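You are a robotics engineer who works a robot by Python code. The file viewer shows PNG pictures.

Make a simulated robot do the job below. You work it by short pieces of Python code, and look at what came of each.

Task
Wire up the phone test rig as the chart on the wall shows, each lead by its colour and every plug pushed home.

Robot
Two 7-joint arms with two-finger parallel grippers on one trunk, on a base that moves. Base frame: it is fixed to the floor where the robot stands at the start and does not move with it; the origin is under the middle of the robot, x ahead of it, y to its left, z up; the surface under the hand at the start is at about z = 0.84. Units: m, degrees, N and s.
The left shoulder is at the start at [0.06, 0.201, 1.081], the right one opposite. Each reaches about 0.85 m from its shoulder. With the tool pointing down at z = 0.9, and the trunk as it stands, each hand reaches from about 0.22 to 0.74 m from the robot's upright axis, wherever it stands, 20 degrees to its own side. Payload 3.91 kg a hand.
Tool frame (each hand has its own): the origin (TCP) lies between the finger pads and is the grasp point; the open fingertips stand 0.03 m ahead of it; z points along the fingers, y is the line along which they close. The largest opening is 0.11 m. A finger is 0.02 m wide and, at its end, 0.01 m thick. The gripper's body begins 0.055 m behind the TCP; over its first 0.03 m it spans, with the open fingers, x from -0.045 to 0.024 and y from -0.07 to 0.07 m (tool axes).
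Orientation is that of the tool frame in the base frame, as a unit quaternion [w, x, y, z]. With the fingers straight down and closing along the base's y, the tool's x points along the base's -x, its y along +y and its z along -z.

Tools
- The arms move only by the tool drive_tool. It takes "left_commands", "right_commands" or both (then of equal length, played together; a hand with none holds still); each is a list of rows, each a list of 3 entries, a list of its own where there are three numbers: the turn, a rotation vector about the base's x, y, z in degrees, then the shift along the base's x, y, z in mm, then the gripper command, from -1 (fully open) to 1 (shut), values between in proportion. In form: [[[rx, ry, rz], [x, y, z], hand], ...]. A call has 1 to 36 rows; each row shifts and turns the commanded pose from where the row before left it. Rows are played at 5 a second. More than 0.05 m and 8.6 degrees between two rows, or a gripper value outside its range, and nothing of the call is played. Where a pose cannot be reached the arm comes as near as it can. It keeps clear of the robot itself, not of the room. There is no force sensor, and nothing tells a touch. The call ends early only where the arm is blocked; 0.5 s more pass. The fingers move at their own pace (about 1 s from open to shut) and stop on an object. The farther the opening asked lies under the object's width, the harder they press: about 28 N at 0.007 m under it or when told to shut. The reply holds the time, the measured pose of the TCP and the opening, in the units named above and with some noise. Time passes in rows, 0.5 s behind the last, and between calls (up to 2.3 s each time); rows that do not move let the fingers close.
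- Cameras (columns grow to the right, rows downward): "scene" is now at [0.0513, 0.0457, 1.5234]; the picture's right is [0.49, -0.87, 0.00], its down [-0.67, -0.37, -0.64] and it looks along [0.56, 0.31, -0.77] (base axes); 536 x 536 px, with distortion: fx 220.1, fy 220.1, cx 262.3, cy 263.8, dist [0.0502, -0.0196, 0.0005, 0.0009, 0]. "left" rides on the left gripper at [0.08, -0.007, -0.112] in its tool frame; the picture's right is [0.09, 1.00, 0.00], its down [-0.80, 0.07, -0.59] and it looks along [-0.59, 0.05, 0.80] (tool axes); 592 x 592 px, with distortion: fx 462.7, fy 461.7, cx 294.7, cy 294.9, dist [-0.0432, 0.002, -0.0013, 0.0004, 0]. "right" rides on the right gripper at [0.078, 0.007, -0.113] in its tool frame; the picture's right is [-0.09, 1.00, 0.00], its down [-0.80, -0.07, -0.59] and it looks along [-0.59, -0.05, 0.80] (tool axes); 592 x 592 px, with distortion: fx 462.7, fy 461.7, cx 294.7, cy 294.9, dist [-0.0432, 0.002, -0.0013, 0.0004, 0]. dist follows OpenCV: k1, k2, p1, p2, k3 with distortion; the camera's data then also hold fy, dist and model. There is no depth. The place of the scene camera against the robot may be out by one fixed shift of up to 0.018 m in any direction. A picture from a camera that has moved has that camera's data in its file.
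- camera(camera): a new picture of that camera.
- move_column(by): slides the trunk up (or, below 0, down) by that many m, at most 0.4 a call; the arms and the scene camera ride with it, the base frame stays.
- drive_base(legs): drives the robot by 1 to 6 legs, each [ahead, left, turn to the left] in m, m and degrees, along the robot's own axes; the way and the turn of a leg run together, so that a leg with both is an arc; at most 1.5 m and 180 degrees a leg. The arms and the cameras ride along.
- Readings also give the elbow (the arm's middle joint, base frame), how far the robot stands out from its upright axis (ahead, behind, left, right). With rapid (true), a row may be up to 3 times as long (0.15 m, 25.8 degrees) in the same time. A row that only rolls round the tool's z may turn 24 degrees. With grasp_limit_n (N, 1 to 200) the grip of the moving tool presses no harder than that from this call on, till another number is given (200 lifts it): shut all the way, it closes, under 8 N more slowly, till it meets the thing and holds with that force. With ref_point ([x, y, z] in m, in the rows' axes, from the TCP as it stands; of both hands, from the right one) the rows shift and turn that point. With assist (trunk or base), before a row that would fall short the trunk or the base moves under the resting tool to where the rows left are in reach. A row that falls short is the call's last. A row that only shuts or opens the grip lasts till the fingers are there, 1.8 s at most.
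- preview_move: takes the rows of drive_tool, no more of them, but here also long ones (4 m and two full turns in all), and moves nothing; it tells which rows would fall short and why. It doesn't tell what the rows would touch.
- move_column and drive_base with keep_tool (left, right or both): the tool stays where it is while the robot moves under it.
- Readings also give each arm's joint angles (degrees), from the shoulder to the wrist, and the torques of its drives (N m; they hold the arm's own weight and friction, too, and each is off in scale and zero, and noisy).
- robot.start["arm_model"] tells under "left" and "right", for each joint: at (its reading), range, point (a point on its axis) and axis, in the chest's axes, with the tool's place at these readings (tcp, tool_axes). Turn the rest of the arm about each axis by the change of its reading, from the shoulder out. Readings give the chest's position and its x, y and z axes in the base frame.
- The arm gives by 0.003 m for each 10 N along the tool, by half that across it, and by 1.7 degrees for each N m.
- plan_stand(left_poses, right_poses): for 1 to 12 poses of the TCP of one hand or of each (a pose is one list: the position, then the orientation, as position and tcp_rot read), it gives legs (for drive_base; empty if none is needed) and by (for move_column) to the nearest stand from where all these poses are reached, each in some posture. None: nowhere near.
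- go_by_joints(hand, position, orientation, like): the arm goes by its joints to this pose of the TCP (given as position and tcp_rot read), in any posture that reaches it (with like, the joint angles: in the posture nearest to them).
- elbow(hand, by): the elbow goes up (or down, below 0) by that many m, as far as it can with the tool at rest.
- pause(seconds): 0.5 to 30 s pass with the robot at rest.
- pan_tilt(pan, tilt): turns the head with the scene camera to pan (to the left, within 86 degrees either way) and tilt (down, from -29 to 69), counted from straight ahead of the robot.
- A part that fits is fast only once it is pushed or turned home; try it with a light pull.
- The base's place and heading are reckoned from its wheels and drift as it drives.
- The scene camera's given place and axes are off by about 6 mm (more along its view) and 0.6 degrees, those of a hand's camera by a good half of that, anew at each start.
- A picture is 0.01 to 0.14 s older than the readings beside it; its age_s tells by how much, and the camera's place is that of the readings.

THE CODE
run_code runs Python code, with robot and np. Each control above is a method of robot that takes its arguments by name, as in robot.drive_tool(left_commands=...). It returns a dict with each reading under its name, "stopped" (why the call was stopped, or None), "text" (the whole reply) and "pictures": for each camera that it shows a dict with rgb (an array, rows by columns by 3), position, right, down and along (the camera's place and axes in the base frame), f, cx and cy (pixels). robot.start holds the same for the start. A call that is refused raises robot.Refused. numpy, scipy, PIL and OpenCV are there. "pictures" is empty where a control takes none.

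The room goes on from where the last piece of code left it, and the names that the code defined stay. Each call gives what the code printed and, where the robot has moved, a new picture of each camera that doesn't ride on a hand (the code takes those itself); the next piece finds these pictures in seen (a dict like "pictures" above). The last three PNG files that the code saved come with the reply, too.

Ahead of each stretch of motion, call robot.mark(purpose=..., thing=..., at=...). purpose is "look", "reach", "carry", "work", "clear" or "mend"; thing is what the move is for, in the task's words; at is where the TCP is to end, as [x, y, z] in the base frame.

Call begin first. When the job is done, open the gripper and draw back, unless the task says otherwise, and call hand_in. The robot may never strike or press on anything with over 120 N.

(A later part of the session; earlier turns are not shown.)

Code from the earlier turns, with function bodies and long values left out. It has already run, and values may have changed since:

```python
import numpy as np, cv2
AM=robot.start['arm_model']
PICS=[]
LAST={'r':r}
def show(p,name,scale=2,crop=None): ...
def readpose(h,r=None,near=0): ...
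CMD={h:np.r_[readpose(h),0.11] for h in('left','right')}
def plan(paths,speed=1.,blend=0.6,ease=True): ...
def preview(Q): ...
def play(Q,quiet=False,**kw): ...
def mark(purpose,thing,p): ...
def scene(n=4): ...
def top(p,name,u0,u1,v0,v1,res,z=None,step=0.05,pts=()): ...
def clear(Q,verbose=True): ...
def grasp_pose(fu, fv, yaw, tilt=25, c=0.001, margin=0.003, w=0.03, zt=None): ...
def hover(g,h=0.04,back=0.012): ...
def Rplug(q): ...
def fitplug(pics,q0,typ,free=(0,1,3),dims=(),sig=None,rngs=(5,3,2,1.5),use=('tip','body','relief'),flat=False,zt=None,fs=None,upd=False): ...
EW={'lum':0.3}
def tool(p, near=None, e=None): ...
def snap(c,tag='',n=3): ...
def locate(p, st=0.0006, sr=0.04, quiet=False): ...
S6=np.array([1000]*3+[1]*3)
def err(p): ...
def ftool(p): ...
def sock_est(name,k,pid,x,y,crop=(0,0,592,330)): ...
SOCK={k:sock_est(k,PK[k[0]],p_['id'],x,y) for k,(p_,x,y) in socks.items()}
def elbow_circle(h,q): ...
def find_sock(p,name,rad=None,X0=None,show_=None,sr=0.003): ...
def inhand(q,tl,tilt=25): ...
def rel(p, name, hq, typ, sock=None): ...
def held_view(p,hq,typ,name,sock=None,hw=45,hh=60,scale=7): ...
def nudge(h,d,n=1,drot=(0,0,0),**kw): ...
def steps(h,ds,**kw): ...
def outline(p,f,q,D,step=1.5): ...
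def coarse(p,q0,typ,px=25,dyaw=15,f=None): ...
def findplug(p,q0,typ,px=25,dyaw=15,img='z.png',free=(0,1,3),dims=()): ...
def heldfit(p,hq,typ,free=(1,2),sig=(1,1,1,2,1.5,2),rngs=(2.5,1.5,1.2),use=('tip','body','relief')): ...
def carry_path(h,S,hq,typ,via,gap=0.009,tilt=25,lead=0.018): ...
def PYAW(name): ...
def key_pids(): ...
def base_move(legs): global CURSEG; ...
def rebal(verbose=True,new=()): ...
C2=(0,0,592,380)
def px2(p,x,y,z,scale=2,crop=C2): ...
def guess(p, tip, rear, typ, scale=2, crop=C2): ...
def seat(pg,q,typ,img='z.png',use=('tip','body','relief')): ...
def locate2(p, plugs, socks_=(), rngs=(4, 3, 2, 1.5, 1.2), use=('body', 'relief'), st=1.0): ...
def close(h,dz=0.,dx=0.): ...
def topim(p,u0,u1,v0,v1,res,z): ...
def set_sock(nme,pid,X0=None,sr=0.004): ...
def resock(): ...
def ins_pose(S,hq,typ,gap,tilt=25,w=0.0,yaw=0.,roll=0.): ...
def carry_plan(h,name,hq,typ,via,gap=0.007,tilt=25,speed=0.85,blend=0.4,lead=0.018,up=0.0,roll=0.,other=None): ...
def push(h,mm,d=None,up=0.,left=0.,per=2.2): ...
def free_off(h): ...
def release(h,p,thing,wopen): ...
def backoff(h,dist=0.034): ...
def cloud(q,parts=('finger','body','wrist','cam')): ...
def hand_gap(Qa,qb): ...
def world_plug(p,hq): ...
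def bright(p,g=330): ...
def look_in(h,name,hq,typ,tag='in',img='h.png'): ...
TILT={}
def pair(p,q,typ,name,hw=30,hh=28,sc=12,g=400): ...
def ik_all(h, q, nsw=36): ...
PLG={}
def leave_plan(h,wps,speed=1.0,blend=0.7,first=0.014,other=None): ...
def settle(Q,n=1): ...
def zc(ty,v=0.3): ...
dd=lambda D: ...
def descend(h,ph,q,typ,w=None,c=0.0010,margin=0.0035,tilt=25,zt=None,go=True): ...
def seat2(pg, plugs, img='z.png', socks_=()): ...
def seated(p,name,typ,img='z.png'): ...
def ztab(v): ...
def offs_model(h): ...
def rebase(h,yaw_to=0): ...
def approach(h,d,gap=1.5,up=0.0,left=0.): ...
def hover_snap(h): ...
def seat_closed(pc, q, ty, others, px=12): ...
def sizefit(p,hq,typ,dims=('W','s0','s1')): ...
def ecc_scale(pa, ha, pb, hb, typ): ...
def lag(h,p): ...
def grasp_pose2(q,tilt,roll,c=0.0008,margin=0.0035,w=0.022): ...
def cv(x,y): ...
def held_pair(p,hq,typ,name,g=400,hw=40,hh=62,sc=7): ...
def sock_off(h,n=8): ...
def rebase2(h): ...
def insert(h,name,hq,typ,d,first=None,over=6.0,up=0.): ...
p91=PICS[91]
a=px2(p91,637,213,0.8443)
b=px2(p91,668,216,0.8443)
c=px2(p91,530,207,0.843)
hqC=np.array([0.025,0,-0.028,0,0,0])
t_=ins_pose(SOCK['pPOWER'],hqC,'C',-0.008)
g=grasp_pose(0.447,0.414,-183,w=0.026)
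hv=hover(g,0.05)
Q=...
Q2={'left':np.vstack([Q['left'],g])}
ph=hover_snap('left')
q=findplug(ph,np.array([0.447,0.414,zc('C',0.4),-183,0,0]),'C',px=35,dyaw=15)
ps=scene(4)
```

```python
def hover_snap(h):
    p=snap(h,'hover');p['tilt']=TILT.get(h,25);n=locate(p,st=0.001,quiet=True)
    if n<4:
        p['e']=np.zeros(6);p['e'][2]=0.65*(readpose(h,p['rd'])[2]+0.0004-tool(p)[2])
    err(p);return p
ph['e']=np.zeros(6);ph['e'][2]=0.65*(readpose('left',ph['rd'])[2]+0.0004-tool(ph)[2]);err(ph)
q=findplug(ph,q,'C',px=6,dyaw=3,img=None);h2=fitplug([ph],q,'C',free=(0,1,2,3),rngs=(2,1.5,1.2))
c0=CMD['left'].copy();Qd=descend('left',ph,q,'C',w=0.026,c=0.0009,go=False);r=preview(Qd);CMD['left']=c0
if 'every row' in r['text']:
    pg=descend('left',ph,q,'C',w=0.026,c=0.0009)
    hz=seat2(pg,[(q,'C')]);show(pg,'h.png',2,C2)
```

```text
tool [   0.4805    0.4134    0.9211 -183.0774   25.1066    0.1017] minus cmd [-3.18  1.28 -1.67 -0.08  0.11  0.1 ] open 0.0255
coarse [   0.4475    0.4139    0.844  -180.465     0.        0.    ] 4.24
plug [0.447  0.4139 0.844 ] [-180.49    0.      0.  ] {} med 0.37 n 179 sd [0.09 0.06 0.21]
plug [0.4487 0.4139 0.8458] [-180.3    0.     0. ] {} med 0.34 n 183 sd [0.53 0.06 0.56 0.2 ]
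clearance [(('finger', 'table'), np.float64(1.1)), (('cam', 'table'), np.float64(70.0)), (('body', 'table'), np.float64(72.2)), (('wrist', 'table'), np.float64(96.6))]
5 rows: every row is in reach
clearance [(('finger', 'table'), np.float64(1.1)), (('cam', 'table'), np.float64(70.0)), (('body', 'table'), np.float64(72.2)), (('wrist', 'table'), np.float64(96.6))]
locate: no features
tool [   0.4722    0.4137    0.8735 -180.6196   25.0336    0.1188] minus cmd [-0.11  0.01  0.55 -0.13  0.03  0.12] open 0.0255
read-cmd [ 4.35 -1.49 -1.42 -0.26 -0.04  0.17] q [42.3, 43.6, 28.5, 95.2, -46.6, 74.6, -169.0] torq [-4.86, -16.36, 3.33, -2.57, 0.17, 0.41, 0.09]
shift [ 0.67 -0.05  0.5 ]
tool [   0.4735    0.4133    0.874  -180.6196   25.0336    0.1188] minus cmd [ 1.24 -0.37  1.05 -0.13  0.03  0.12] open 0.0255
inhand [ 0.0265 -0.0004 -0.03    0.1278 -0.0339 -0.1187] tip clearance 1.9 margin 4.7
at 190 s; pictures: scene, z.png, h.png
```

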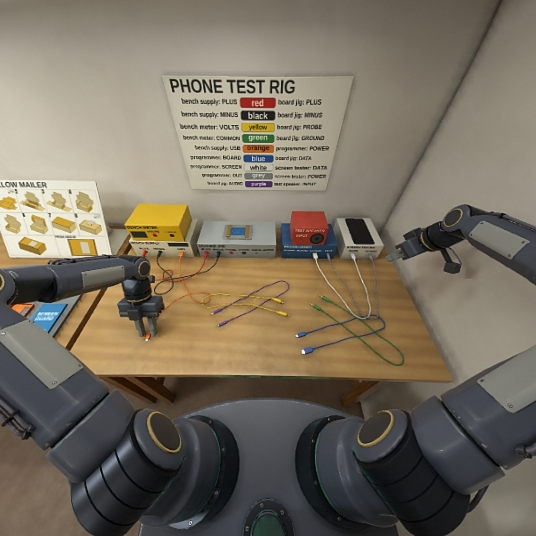

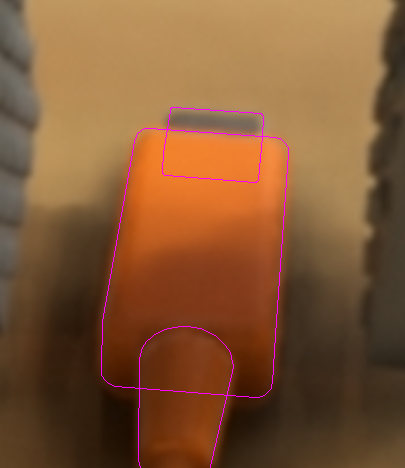

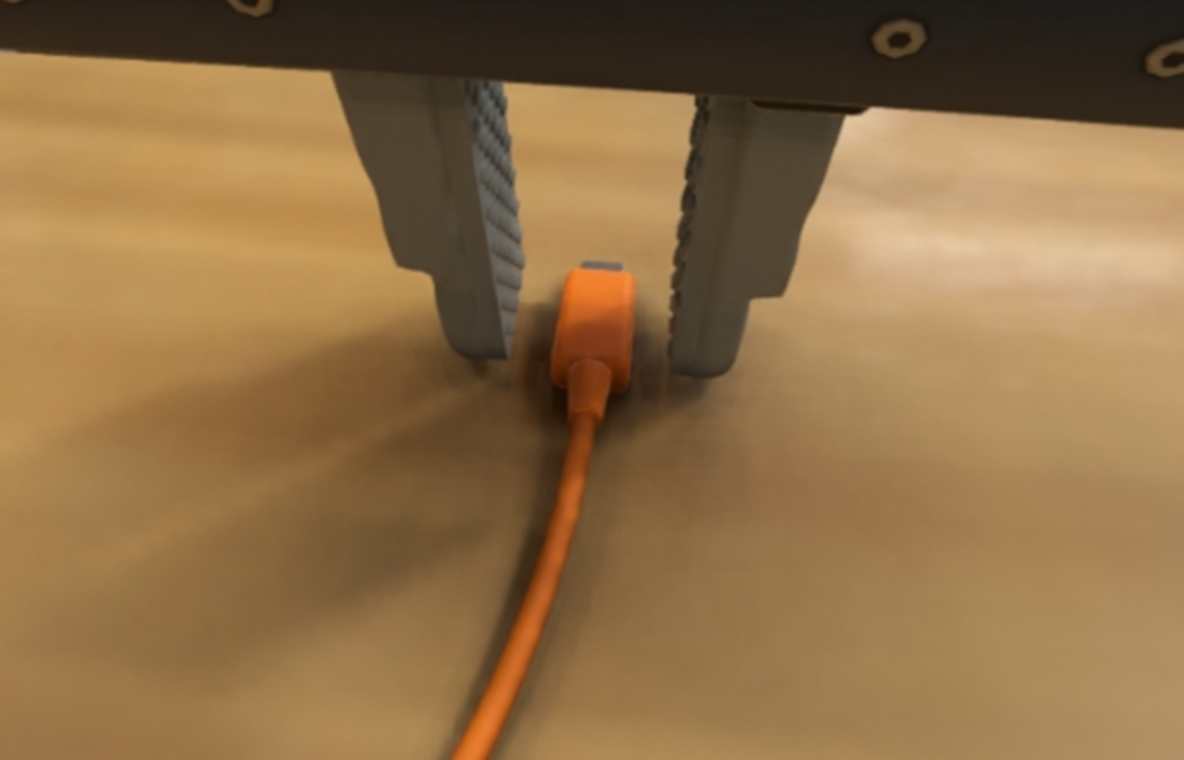

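```python
pc=close('left',dz=-0.0005,dx=0.0005);pc['tilt']=25
print('read-cmd',np.round((readpose('left',near=CMD['left'][3])-CMD['left'][:6])*S6,2));err(pc)
hq=heldfit(pc,[0.0252,0,-0.0290,0,0,0],'C');h2=heldfit(pc,hq,'C',free=(0,1,2,3,4),sig=(3,1,3,2,1.5,2));held_pair(pc,hq,'C','h.png',g=300)
```

```text
open 0.0116
read-cmd [ 3.66 -2.3   1.08 -0.29  0.05  0.04]
tool [   0.4723    0.4123    0.8726 -180.6087   25.0225    0.0369] minus cmd [ 0.56 -1.39  0.22 -0.12  0.02  0.04] open 0.0116
plug [ 0.0252 -0.     -0.029 ] [0. 0. 0.] {} med 0.32 n 187 sd [0.03 0.05]
plug [ 0.0274  0.0001 -0.0306] [0.14 0.62 0.  ] {} med 0.30 n 189 sd [0.54 0.06 0.37 0.18 0.43]
at 191 s; pictures: scene, h.png
```

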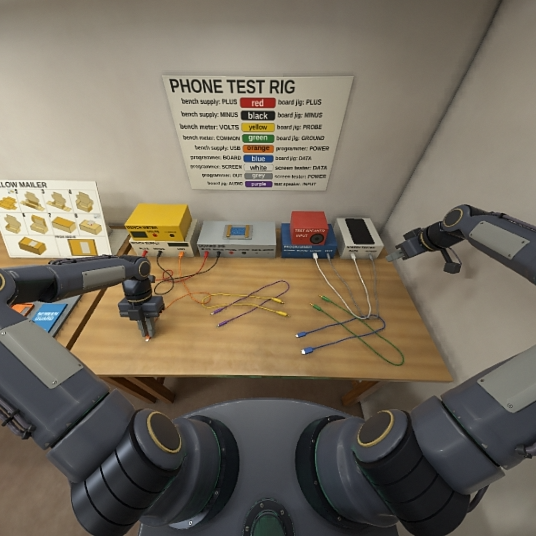

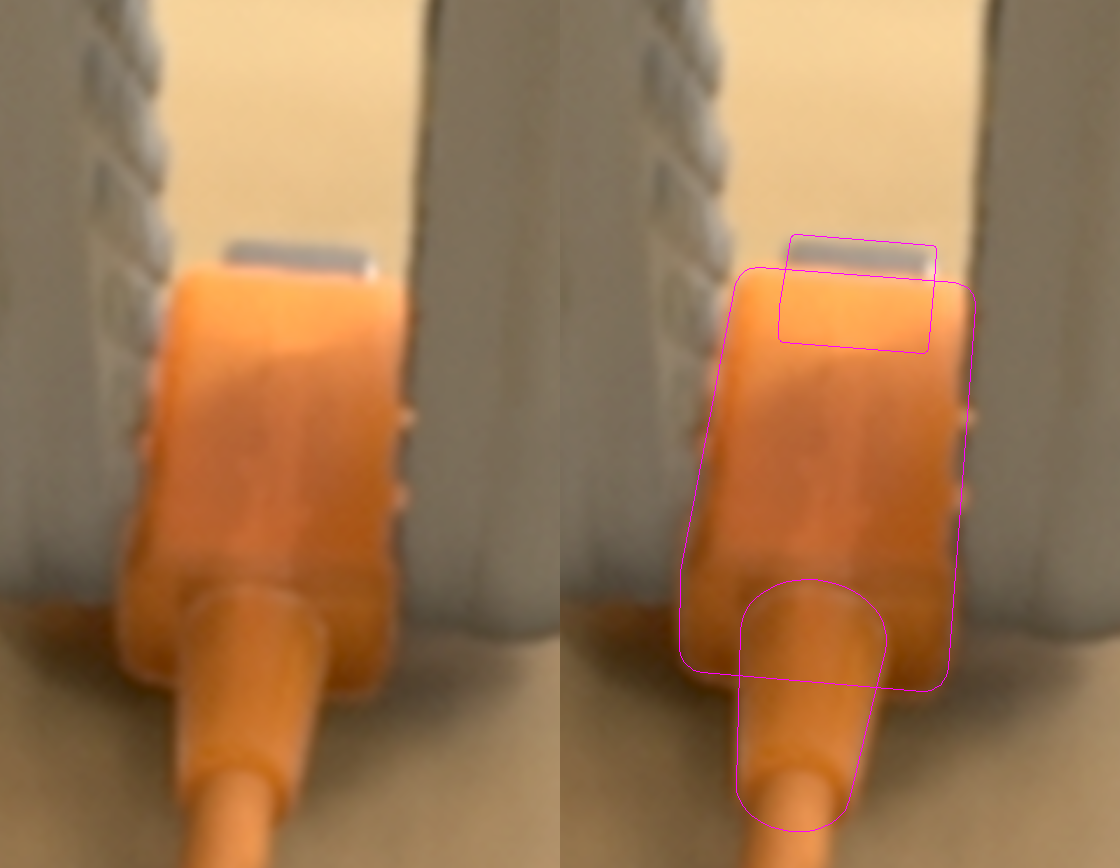

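```python
hq=heldfit(pc,[0.0258,0,-0.0294,0,0,0],'C')
rebase2('left');c=CMD['left'].copy()
m=np.array([0.565,0.02,1.085,-55,25,0,0])
Q=plan({'left':[c+[0,-0.002,0.035,2,0,0,0],np.array([0.47,0.33,1.01,-152,25,0,0]),np.array([0.50,0.17,1.09,-105,25,0,0]),m]},speed=1,blend=1.0);clear(Q['left']);print(hand_gap(Q['left'][::3],CMD['right']));r=preview(Q)
if 'every row' in r['text']:
    mark('carry','orange small plug to programmer POWER',ins_pose(SOCK['pPOWER'],hq,'C',-0.0058));play(Q)
    ps=scene(4);show(ps,'s.png',3,(90,170,400,400))
    p=snap('left','mid');show(p,'h.png',1.5,C2)
    p=snap('right','look');show(p,'z.png',1.5,C2)
```

```text
plug [ 0.0258 -0.     -0.0295] [0. 0. 0.] {} med 0.30 n 188 sd [0.03 0.05]
rebase2 [ 3.9 -1.6  0.7]
clearance [(('finger', 'table'), np.float64(16.3)), (('cam', 'table'), np.float64(85.3)), (('body', 'table'), np.float64(87.5)), (('wrist', 'table'), np.float64(111.9))]
0.3440607322672152
18 rows: every row is in reach
t 195.6 left read [  0.5651   0.0195   1.0844 -55.6044  25.0495   0.1144] cmd [  0.565   0.02    1.085 -55.     25.      0.      0.   ] open 0.0116 q [-15.8, 28.0, 19.1, 97.7, -21.8, 45.1, -12.4]
at 196 s; pictures: scene, s.png, h.png, z.png
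```

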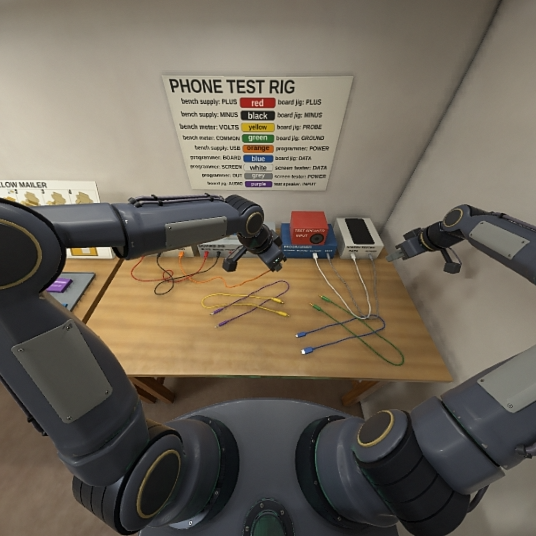

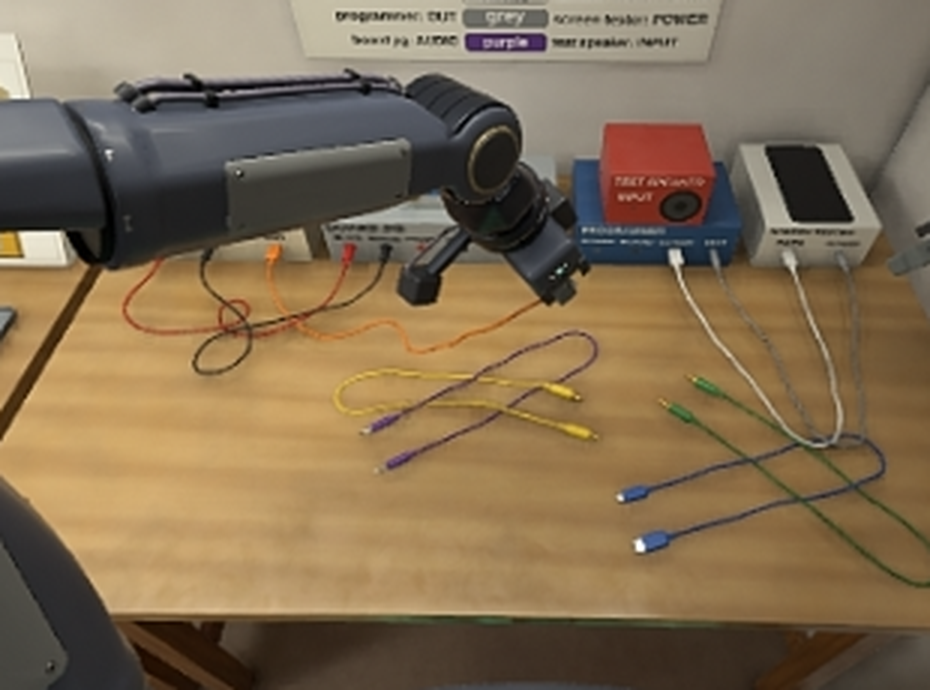

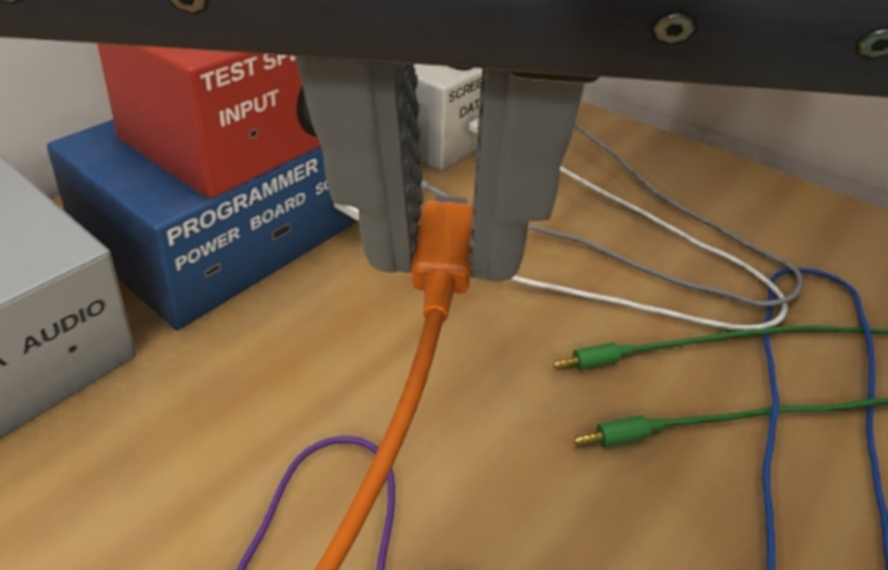

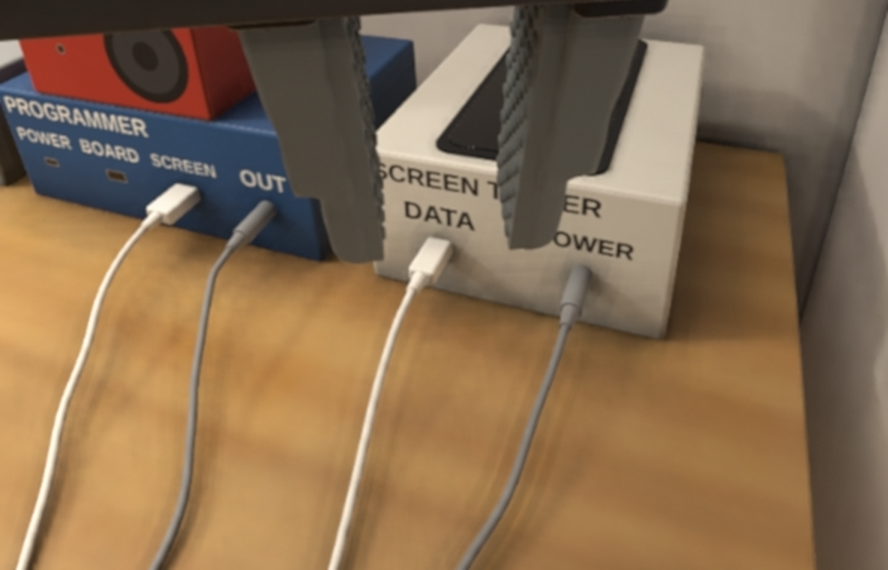

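```python
Q,t_=carry_plan('left','pPOWER',hq,'C',[np.array([0.69,-0.035,1.0,-18,25,0,0]),np.array([0.735,-0.056,0.925,-3,25,0,0])],gap=0.008,speed=0.95,blend=0.8,lead=0.012)
clear(Q['left']);print(hand_gap(Q['left'][::3],CMD['right']));r=preview(Q)
if 'every row' in r['text']:
    play(Q)
    p,d=look_in('left','pPOWER',hq,'C','pre');show(p,'s.png',2,C2)
    h2=heldfit(p,hq,'C',free=(1,2,3,4));S_,sc_=find_sock(p,'pPOWER');print(np.round((S_-SOCK['pPOWER'])*1000,2),sc_)
```

```text
clearance [(('finger', 'pro'), np.float64(16.7)), (('finger', 'spk'), np.float64(16.8)), (('body', 'spk'), np.float64(21.0)), (('finger', 'table'), np.float64(29.7))]
0.20084473427198596
12 rows: every row is in reach
t 199.0 left read [ 0.7656 -0.0585  0.9023 -0.6826 25.161  -0.1211] cmd [ 0.7671 -0.0586  0.9015 -0.3858 25.      0.      0.    ] open 0.0116 q [-31.8, 77.4, -7.9, 46.6, -29.3, 46.5, 44.1]
locate 104 21 rms 0.11 e [1.07 1.33 1.71] [ 0.02  -0.022 -0.014]
tip-socket: in -8.05 left -0.09 up 0.88 angles [-0.54  0.2  -0.18]
  minus cmd [-0.16  0.03  0.77 -0.15  0.2  -0.18] torq [-7.34, -21.53, 0.49, -6.1, -0.06, -0.28, 0.14] open 0.0116 t 199.0
plug [ 0.0258  0.     -0.029 ] [-0.21  2.11  0.  ] {} med 0.32 n 193 sd [0.08 0.04 0.21 0.27]
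[-0.   -0.16  0.13] 0.947
at 199 s; pictures: scene, h.png, s.png
```

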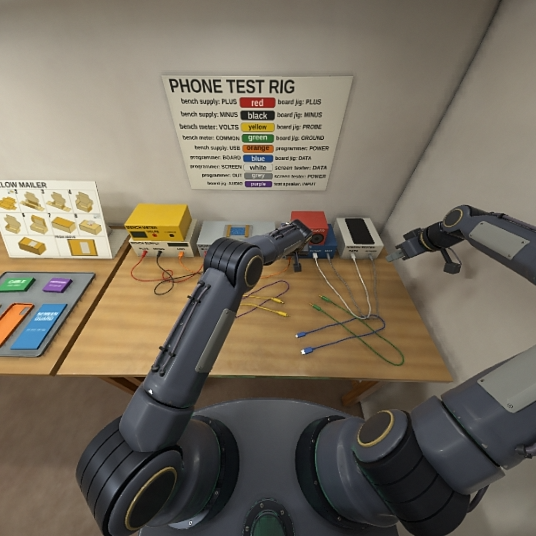

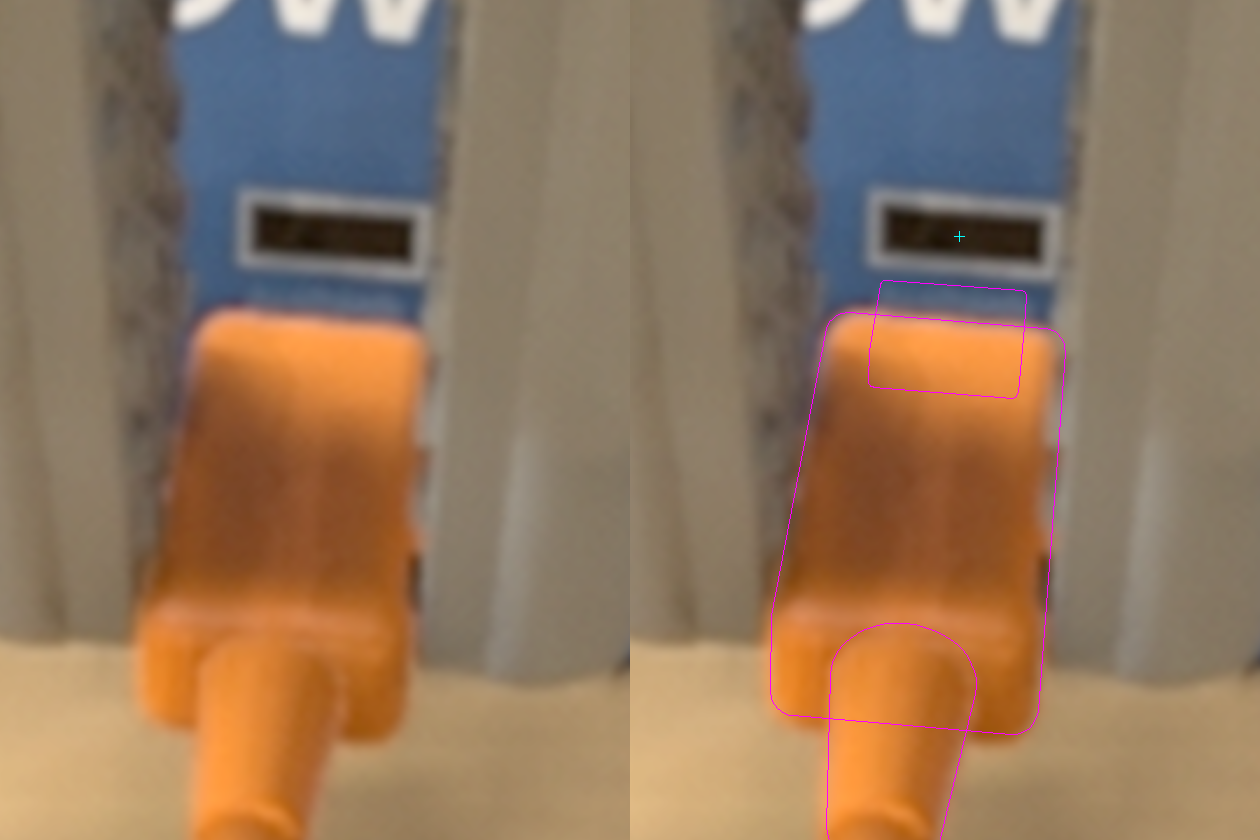

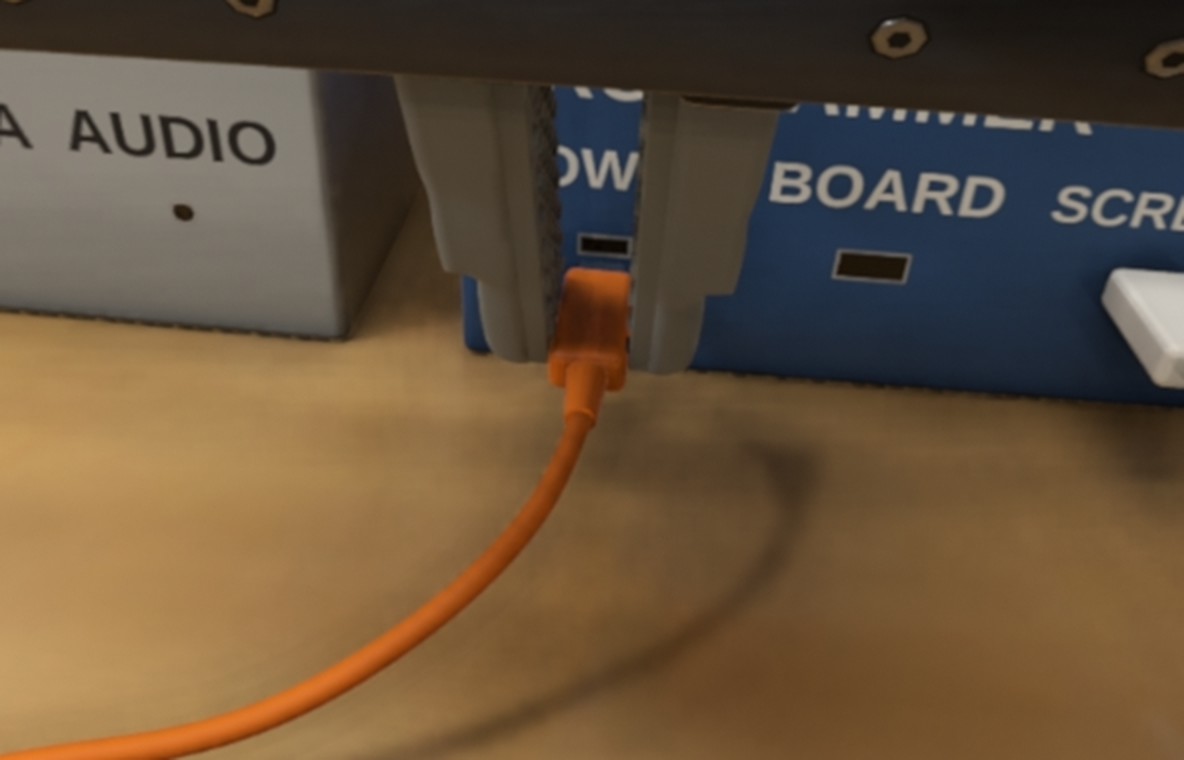

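```python
SOCK['pPOWER']+=[0,-0.0001,0.0001];d=rel(p,'pPOWER',hq,'C')
approach('left',d*[1,0.8,0.7],gap=2.0)
p,d=look_in('left','pPOWER',hq,'C','near')
```

```text
tip-socket: in -8.05 left 0.01 up 0.78 angles [-0.54  0.2  -0.18]
locate 105 19 rms 0.12 e [1.28 0.9  2.53] [ 0.065 -0.031 -0.026]
tip-socket: in -1.27 left 1.04 up 0.64 angles [-0.62 -0.09 -0.16]
  minus cmd [ 0.72  1.11  1.34 -0.24 -0.09 -0.16] torq [-7.03, -21.88, 0.63, -6.55, -0.14, -0.44, 0.13] open 0.0116 t 200.0
at 200 s; pictures: scene, h.png
```

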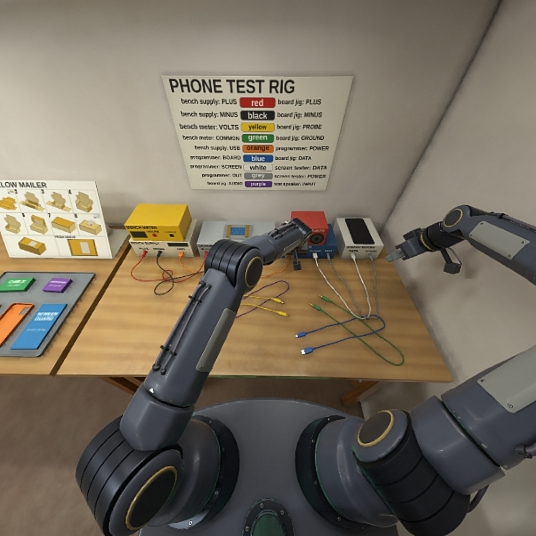

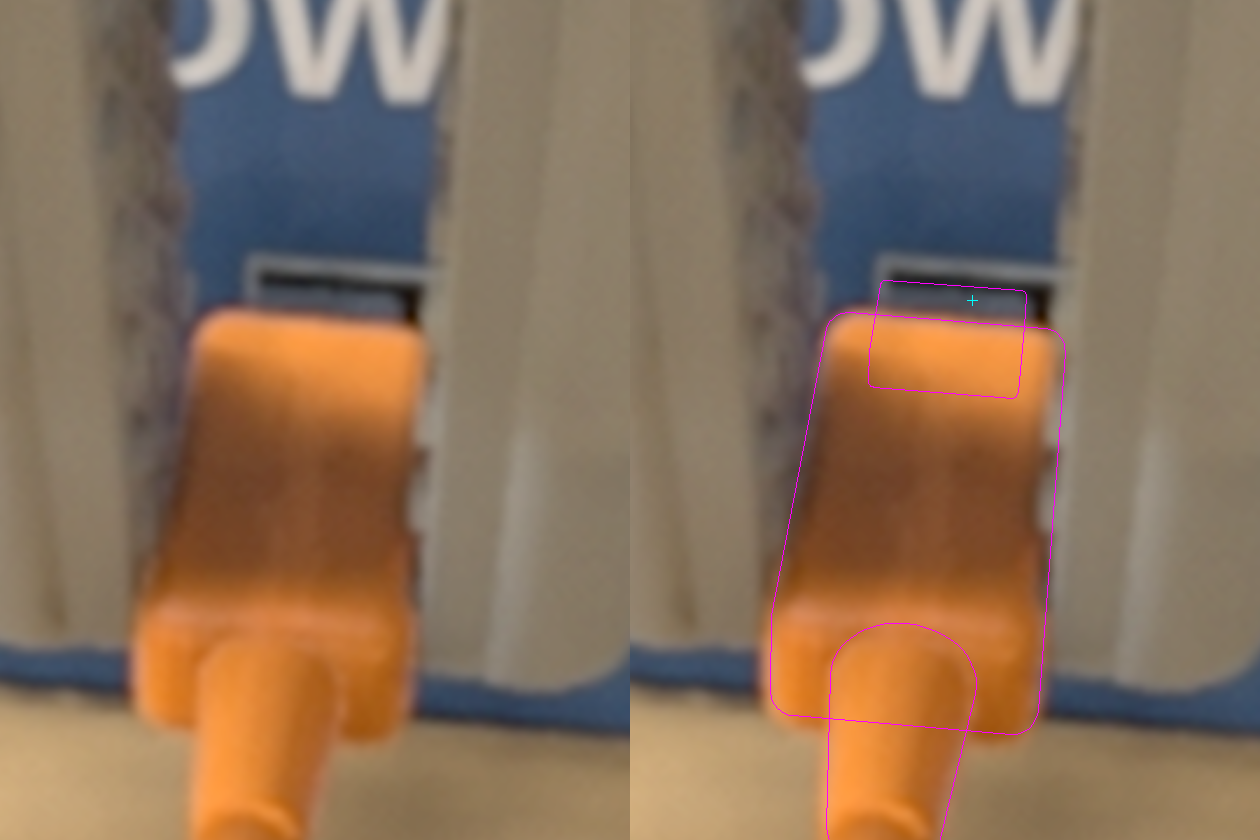

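```python
steps('left',[[0.1,-1.05,-0.35],[1.4,0,0],[2.2,0,0],[2.3,0,0]])
p,d=look_in('left','pPOWER',hq,'C','in');print('lag',lag('left',p))
```

```text
locate 106 21 rms 0.13 e [0.91 1.49 1.42] [ 0.065 -0.035 -0.016]
tip-socket: in 1.84 left 0.20 up 0.59 angles [-0.58 -0.33 -0.01]
  minus cmd [-2.04  1.21  1.77 -0.19 -0.33 -0.01] torq [-4.46, -21.28, -0.56, -7.49, -0.68, -1.53, 0.1] open 0.0116 t 201.1
lag 2.7637225955716715
at 201 s; pictures: scene, h.png
```

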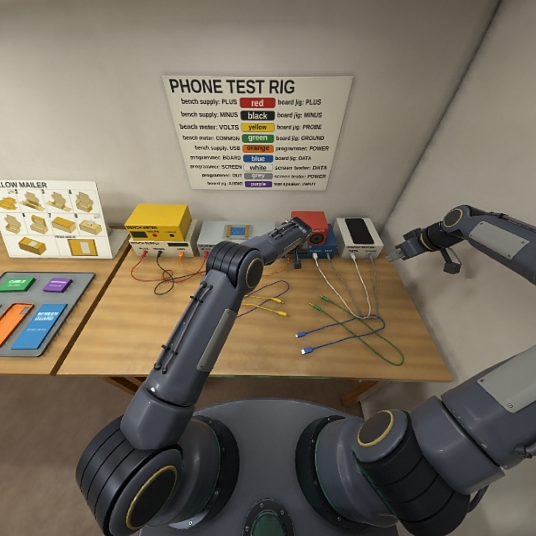

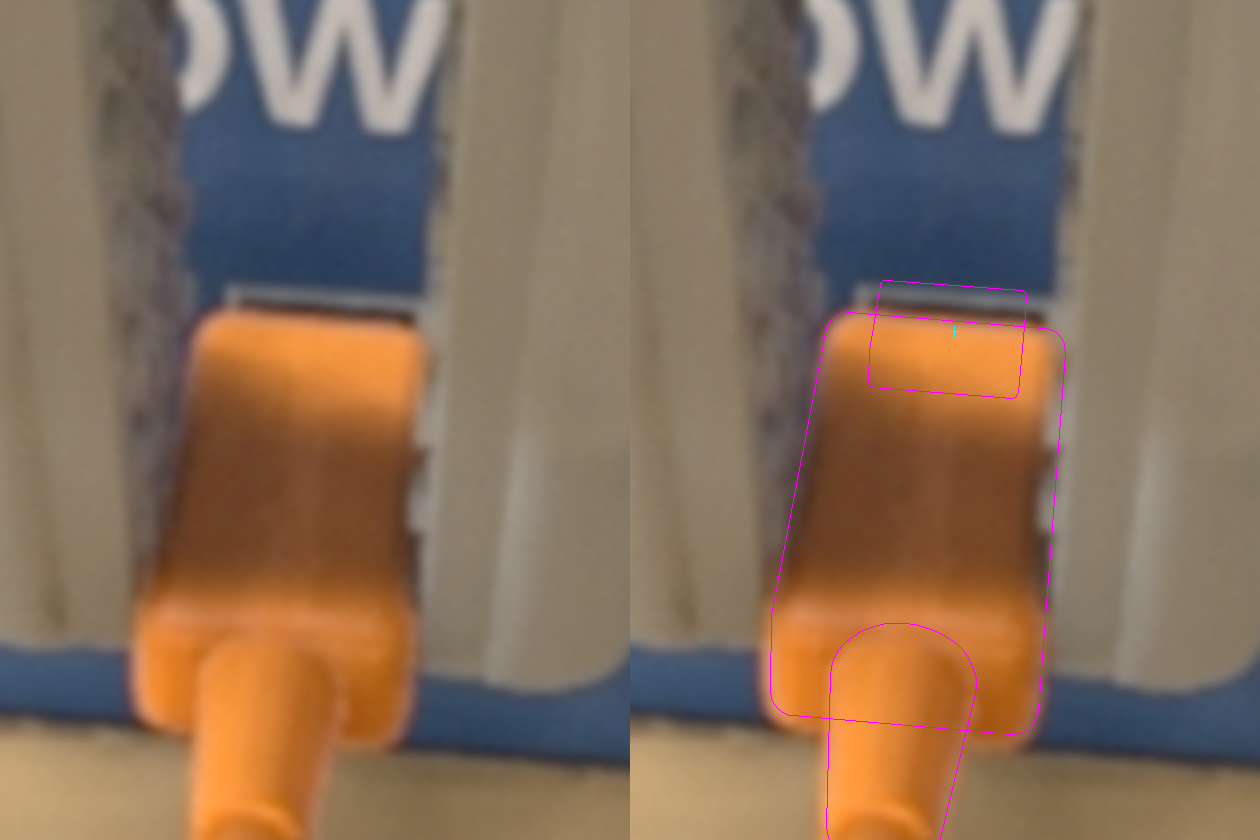

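```python
push('left',6.5,per=2.4)
p,d=look_in('left','pPOWER',hq,'C','home');print('lag',lag('left',p))
```

```text
locate 107 20 rms 0.12 e [0.12 1.37 1.57] [ 0.118 -0.038  0.003]
tip-socket: in 5.72 left 0.03 up 0.55 angles [-0.59 -0.82 -0.03]
  minus cmd [-4.41  1.06  2.   -0.21 -0.82 -0.03] torq [-3.7, -23.47, -1.38, -9.14, -1.2, -2.48, 0.08] open 0.0116 t 201.9
lag 5.126983267847662
at 202 s; pictures: scene, h.png
```

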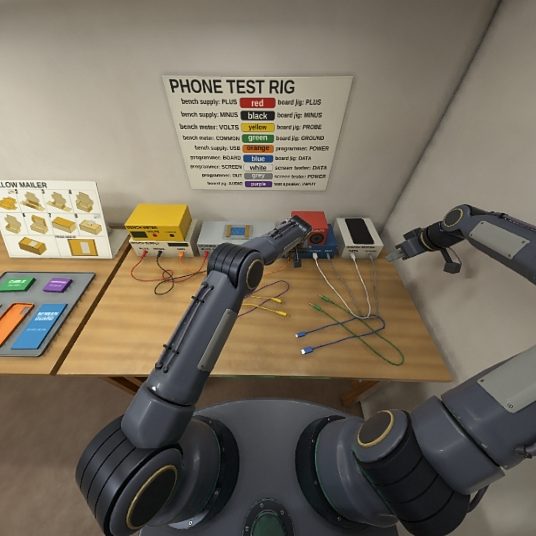

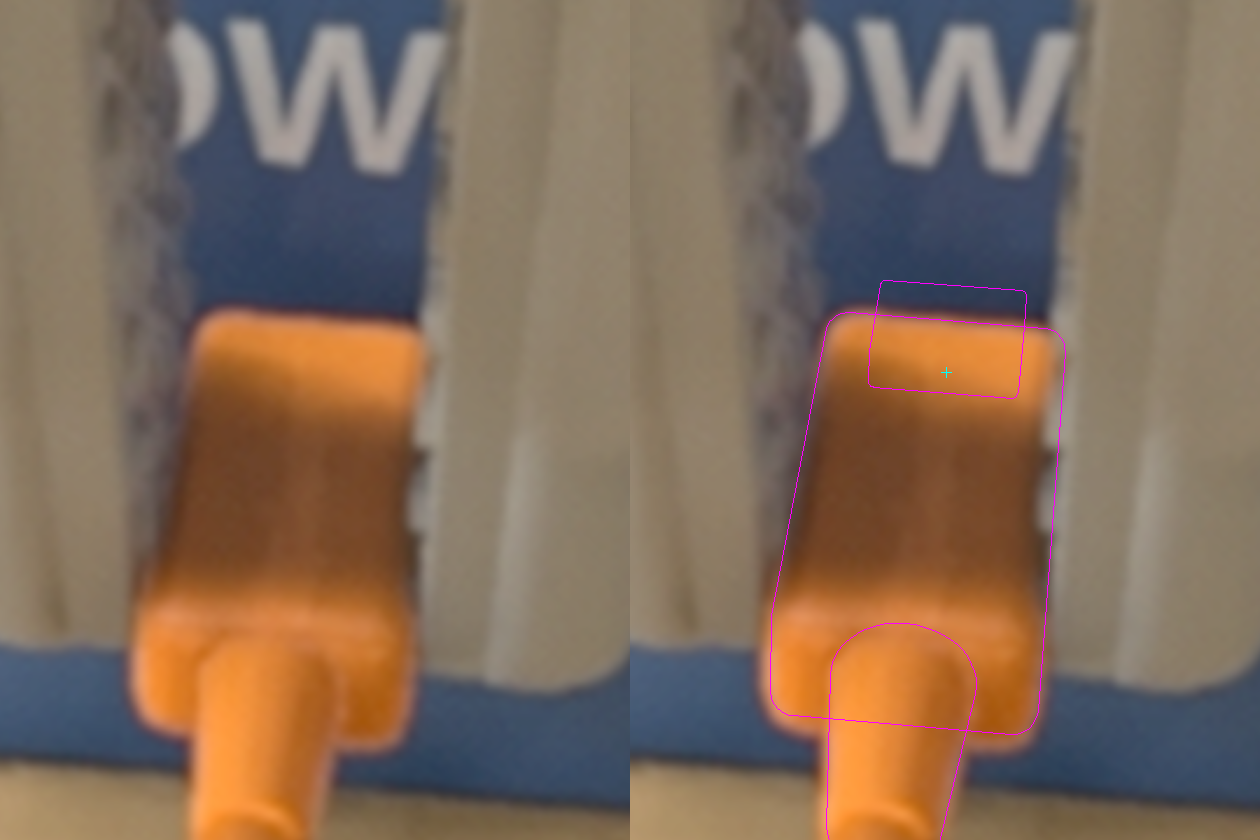

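```python
release('left',p,'orange plug in programmer POWER',0.025)
g=grasp_pose(0.545,0.218,121,w=0.025);hv=hover(g,0.045)
Q=leave_plan('left',[np.array([0.72,-0.03,0.975,18,25,0,0.025]),np.array([0.60,0.13,0.965,95,25,0,0.025]),hv],speed=1.05,blend=0.9);clear(Q['left']);print(hand_gap(Q['left'][::2],CMD['right']));r=preview(Q)
if 'every row' in r['text']:
    mark('reach','purple lead, first plug',g);play(Q)
    ph=hover_snap('left');show(ph,'h.png',2,C2)
    q=findplug(ph,np.array([0.545,0.218,zc('aud',0.2),121,0,0]),'aud',px=35,dyaw=15)
    ps=scene(4);top(ps,'t.png',0.33,0.84,-0.45,0.6,0.001)
```

```text
clearance [(('finger', 'pro'), np.float64(9.7)), (('finger', 'spk'), np.float64(9.9)), (('body', 'spk'), np.float64(14.1)), (('finger', 'jig'), np.float64(26.3))]
0.2028461297796422
18 rows: every row is in reach
t 206.9 left read [  0.5639   0.1846   0.917  120.679   24.9869  -0.0629] cmd [  0.5639   0.1865   0.9178 121.      25.       0.       0.025 ] open 0.0247 q [-41.4, 58.8, -39.3, 88.5, -4.5, 63.7, 136.8]
locate: no features
tool [  0.562    0.1869   0.917  120.8581  24.9596  -0.1186] minus cmd [-1.89  0.37 -0.84 -0.14 -0.04 -0.12] open 0.0247
coarse [  0.5385   0.2209   0.8446 121.       0.       0.    ] 4.42
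plug [0.5384 0.2213 0.8446] [120.62   0.     0.  ] {} med 0.27 n 157 sd [0.08 0.09 0.2 ]
at 207 s; pictures: scene, h.png, z.png, t.png
```

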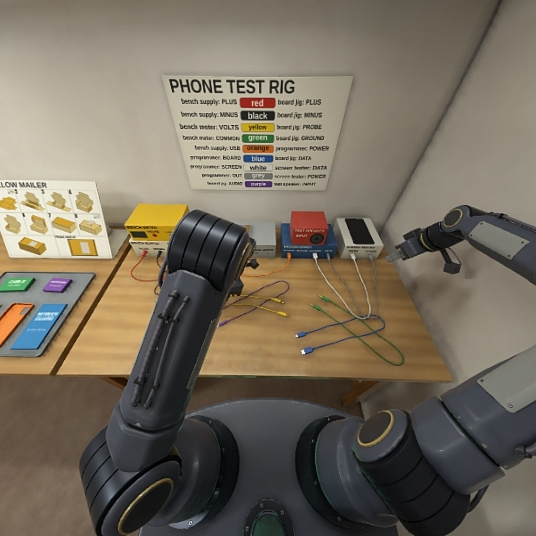

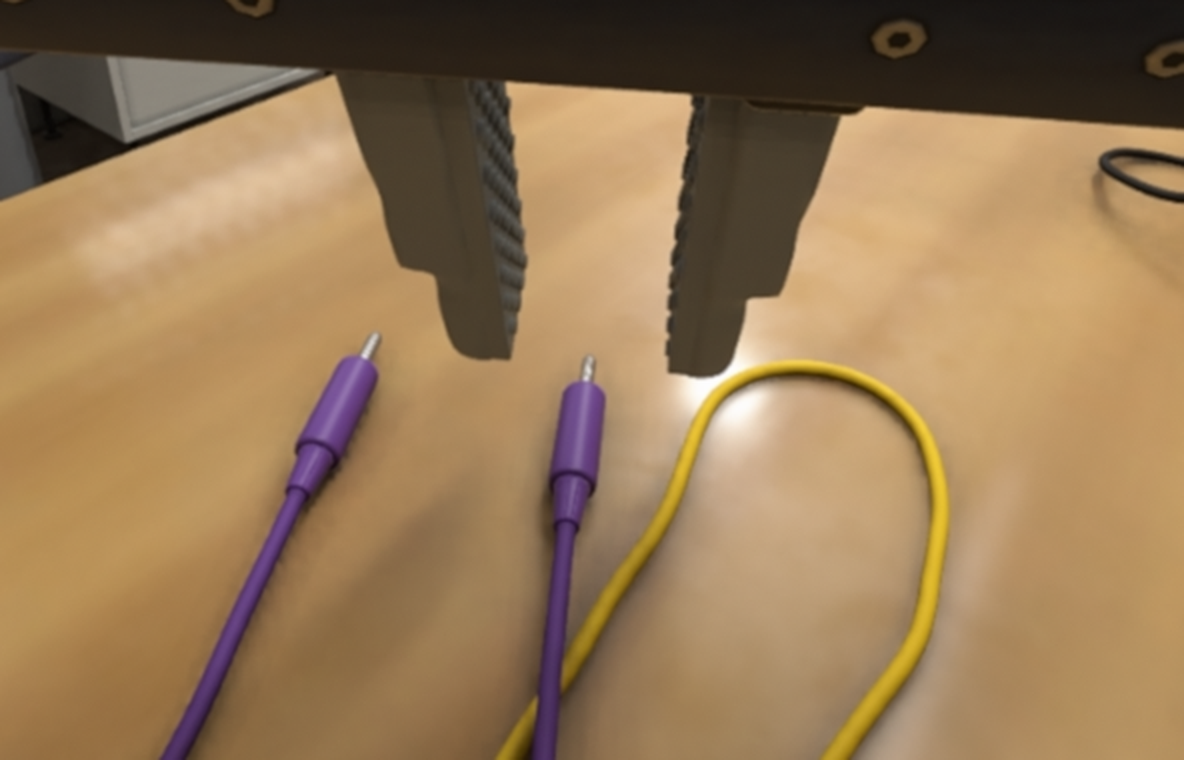

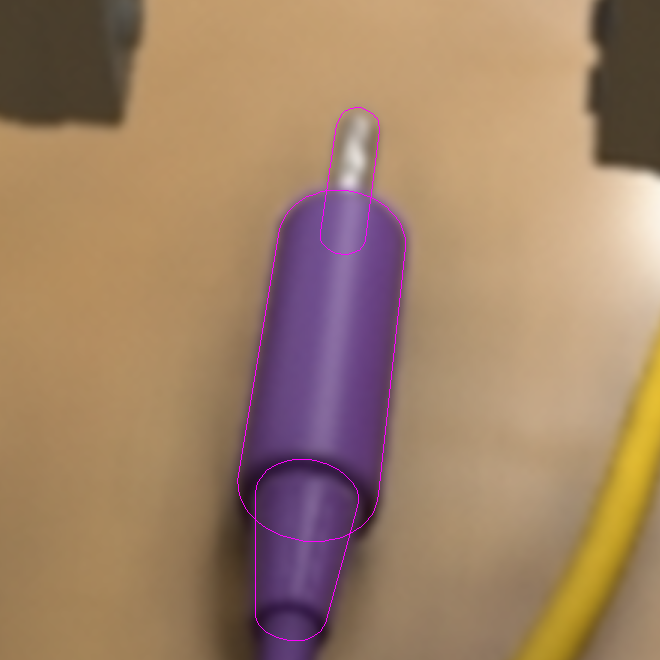

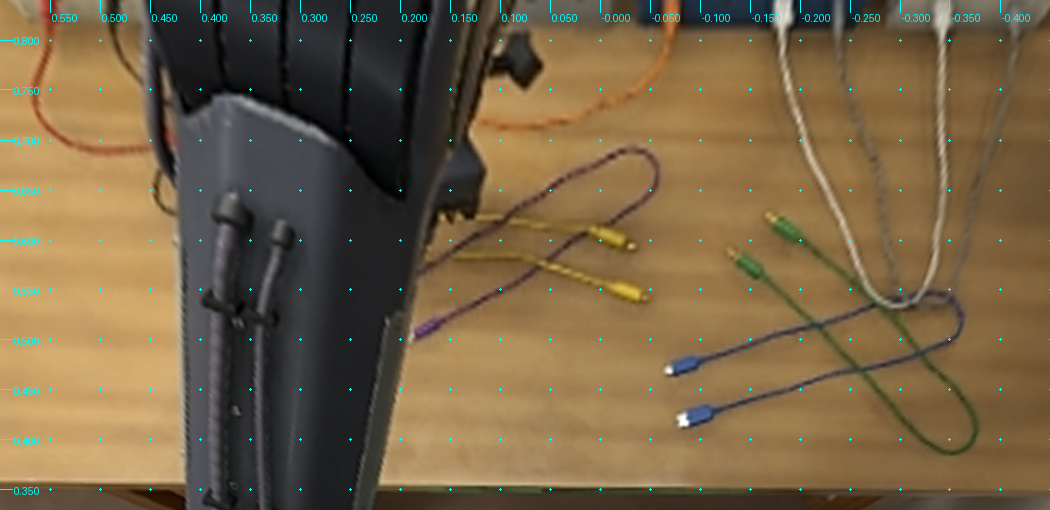

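```python
q2=findplug(ph,guess(ph,(376,333),(316,455),'aud'),'aud',px=10,dyaw=6,img=None)
Rq=Rplug(q)
for xy in((700,425),(682,480),(660,530),(630,570)): print(np.round(Rq.T@(px2(ph,*xy,0.8422)-q[:3])*1000,1))
PLG['p1']=q.copy();PLG['p2']=q2.copy()
pg=descend('left',ph,q,'aud',w=0.019,c=0.0008)
hz=seat2(pg,[(q,'aud'),(q2,'aud')]);show(pg,'h.png',2,C2)
```

```text
length 40.0
coarse [  0.493    0.1954   0.845  119.4996   0.       0.    ] 4.55
plug [0.4929 0.1957 0.845 ] [119.59   0.     0.  ] {} med 0.21 n 161 sd [0.08 0.09 0.2 ]
[ -3.3 -26.2  -2.4]
[-19.8 -22.3  -2.4]
[-33.  -18.1  -2.4]
[-42.8 -12.8  -2.4]
clearance [(('finger', 'table'), np.float64(0.9)), (('cam', 'table'), np.float64(69.8)), (('body', 'table'), np.float64(72.0)), (('wrist', 'table'), np.float64(96.4))]
locate: no features
tool [  0.5503   0.2005   0.871  120.8708  24.9946  -0.1143] minus cmd [-0.94  0.96 -1.72  0.25 -0.01 -0.11] open 0.02
read-cmd [ 1.44 -2.07 -0.48  0.15  0.14 -0.16] q [-39.1, 62.5, -38.7, 91.9, -3.9, 56.2, 136.9] torq [-5.65, -14.85, -1.81, -3.28, -0.08, 0.3, 0.13]
shift [ 0.94 -1.54  1.18]
tool [  0.5502   0.1998   0.8721 120.8708  24.9946  -0.1143] minus cmd [-1.01  0.22 -0.54  0.25 -0.01 -0.11] open 0.02
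inhand [ 0.0245 -0.0008 -0.0275 -0.2543  0.0049  0.1143] tip clearance 0.3 margin 2.8
at 209 s; pictures: scene, z.png, h.png
```

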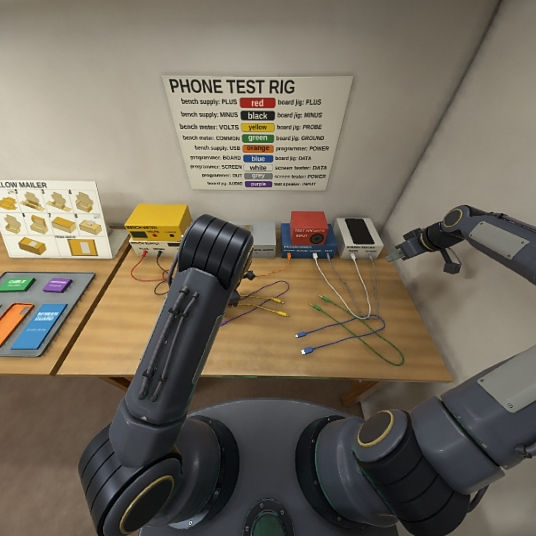

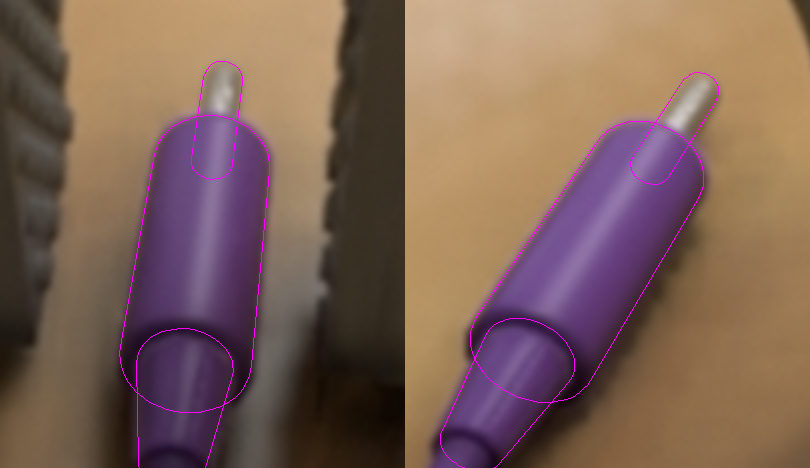

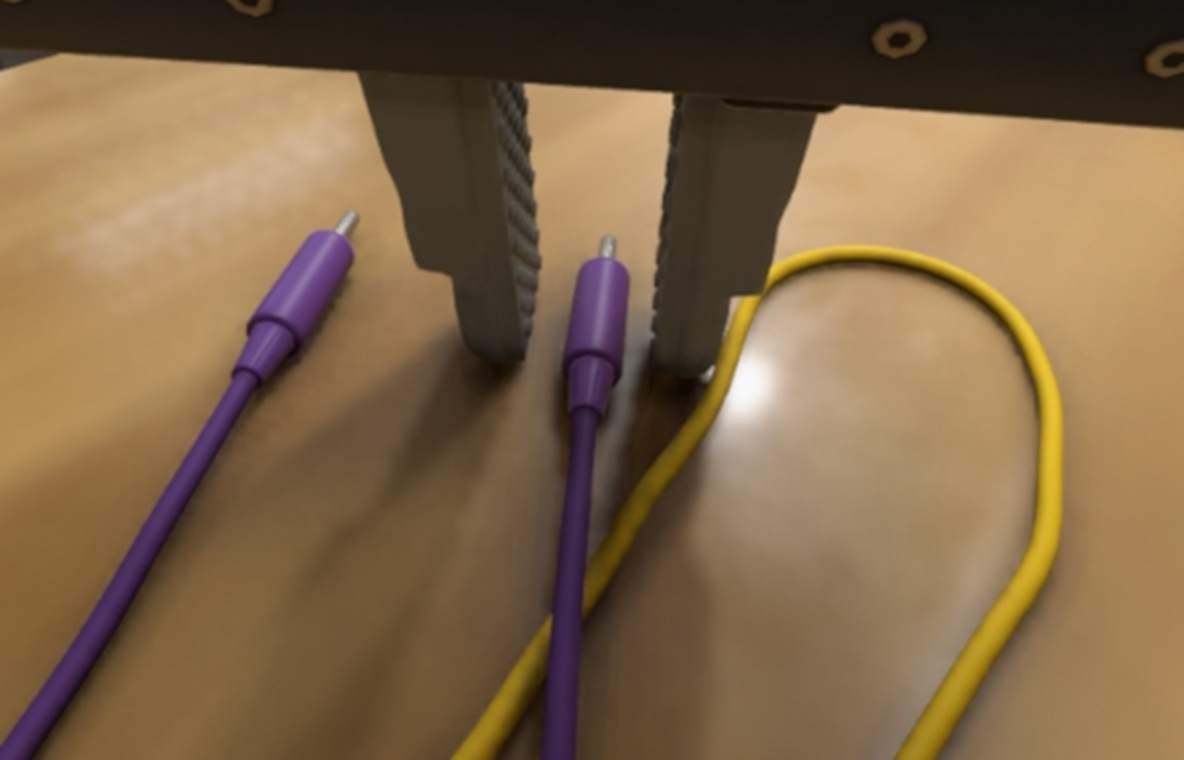

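```python
pc=close('left');pc['tilt']=25
hq=heldfit(pc,[hz[0]+0.0002,0,hz[2],0,0,0],'aud');h2=heldfit(pc,hq,'aud',free=(0,1,2,3,4),sig=(3,1,3,2,1.5,2));held_pair(pc,hq,'aud','h.png',g=330)
print('read-cmd',np.round((readpose('left',near=CMD['left'][3])-CMD['left'][:6])*S6,2))
rebase2('left');c=CMD['left'].copy()
via=[c+[0.002,-0.002,0.035,-2,0,0,0],np.array([0.61,0.175,1.0,88,25,0,0]),np.array([0.705,0.11,1.02,40,25,0,0]),np.array([0.728,0.04,0.93,6,25,0,0])]
Q,t_=carry_plan('left','jAUDIO',hq,'aud',via,gap=0.008,speed=1,blend=0.9,lead=0.012)
clear(Q['left']);r=preview(Q)
```

```text
open 0.0092
plug [ 0.0247  0.0002 -0.0275] [0. 0. 0.] {} med 0.42 n 169 sd [0.05 0.1 ]
plug [ 0.0206 -0.0002 -0.0247] [-0.59  0.24  0.  ] {} med 0.38 n 178 sd [0.91 0.08 0.58 0.21 0.78]
read-cmd [ 1.2  -2.4  -0.48  0.08  0.2   0.01]
rebase2 [ 1.8 -1.9  0.2]
clearance [(('finger', 'table'), np.float64(15.9)), (('finger', 'jig'), np.float64(24.7)), (('body', 'spk'), np.float64(34.5)), (('finger', 'pro'), np.float64(45.8))]
20 rows: every row is in reach
at 210 s; pictures: scene, h.png
```

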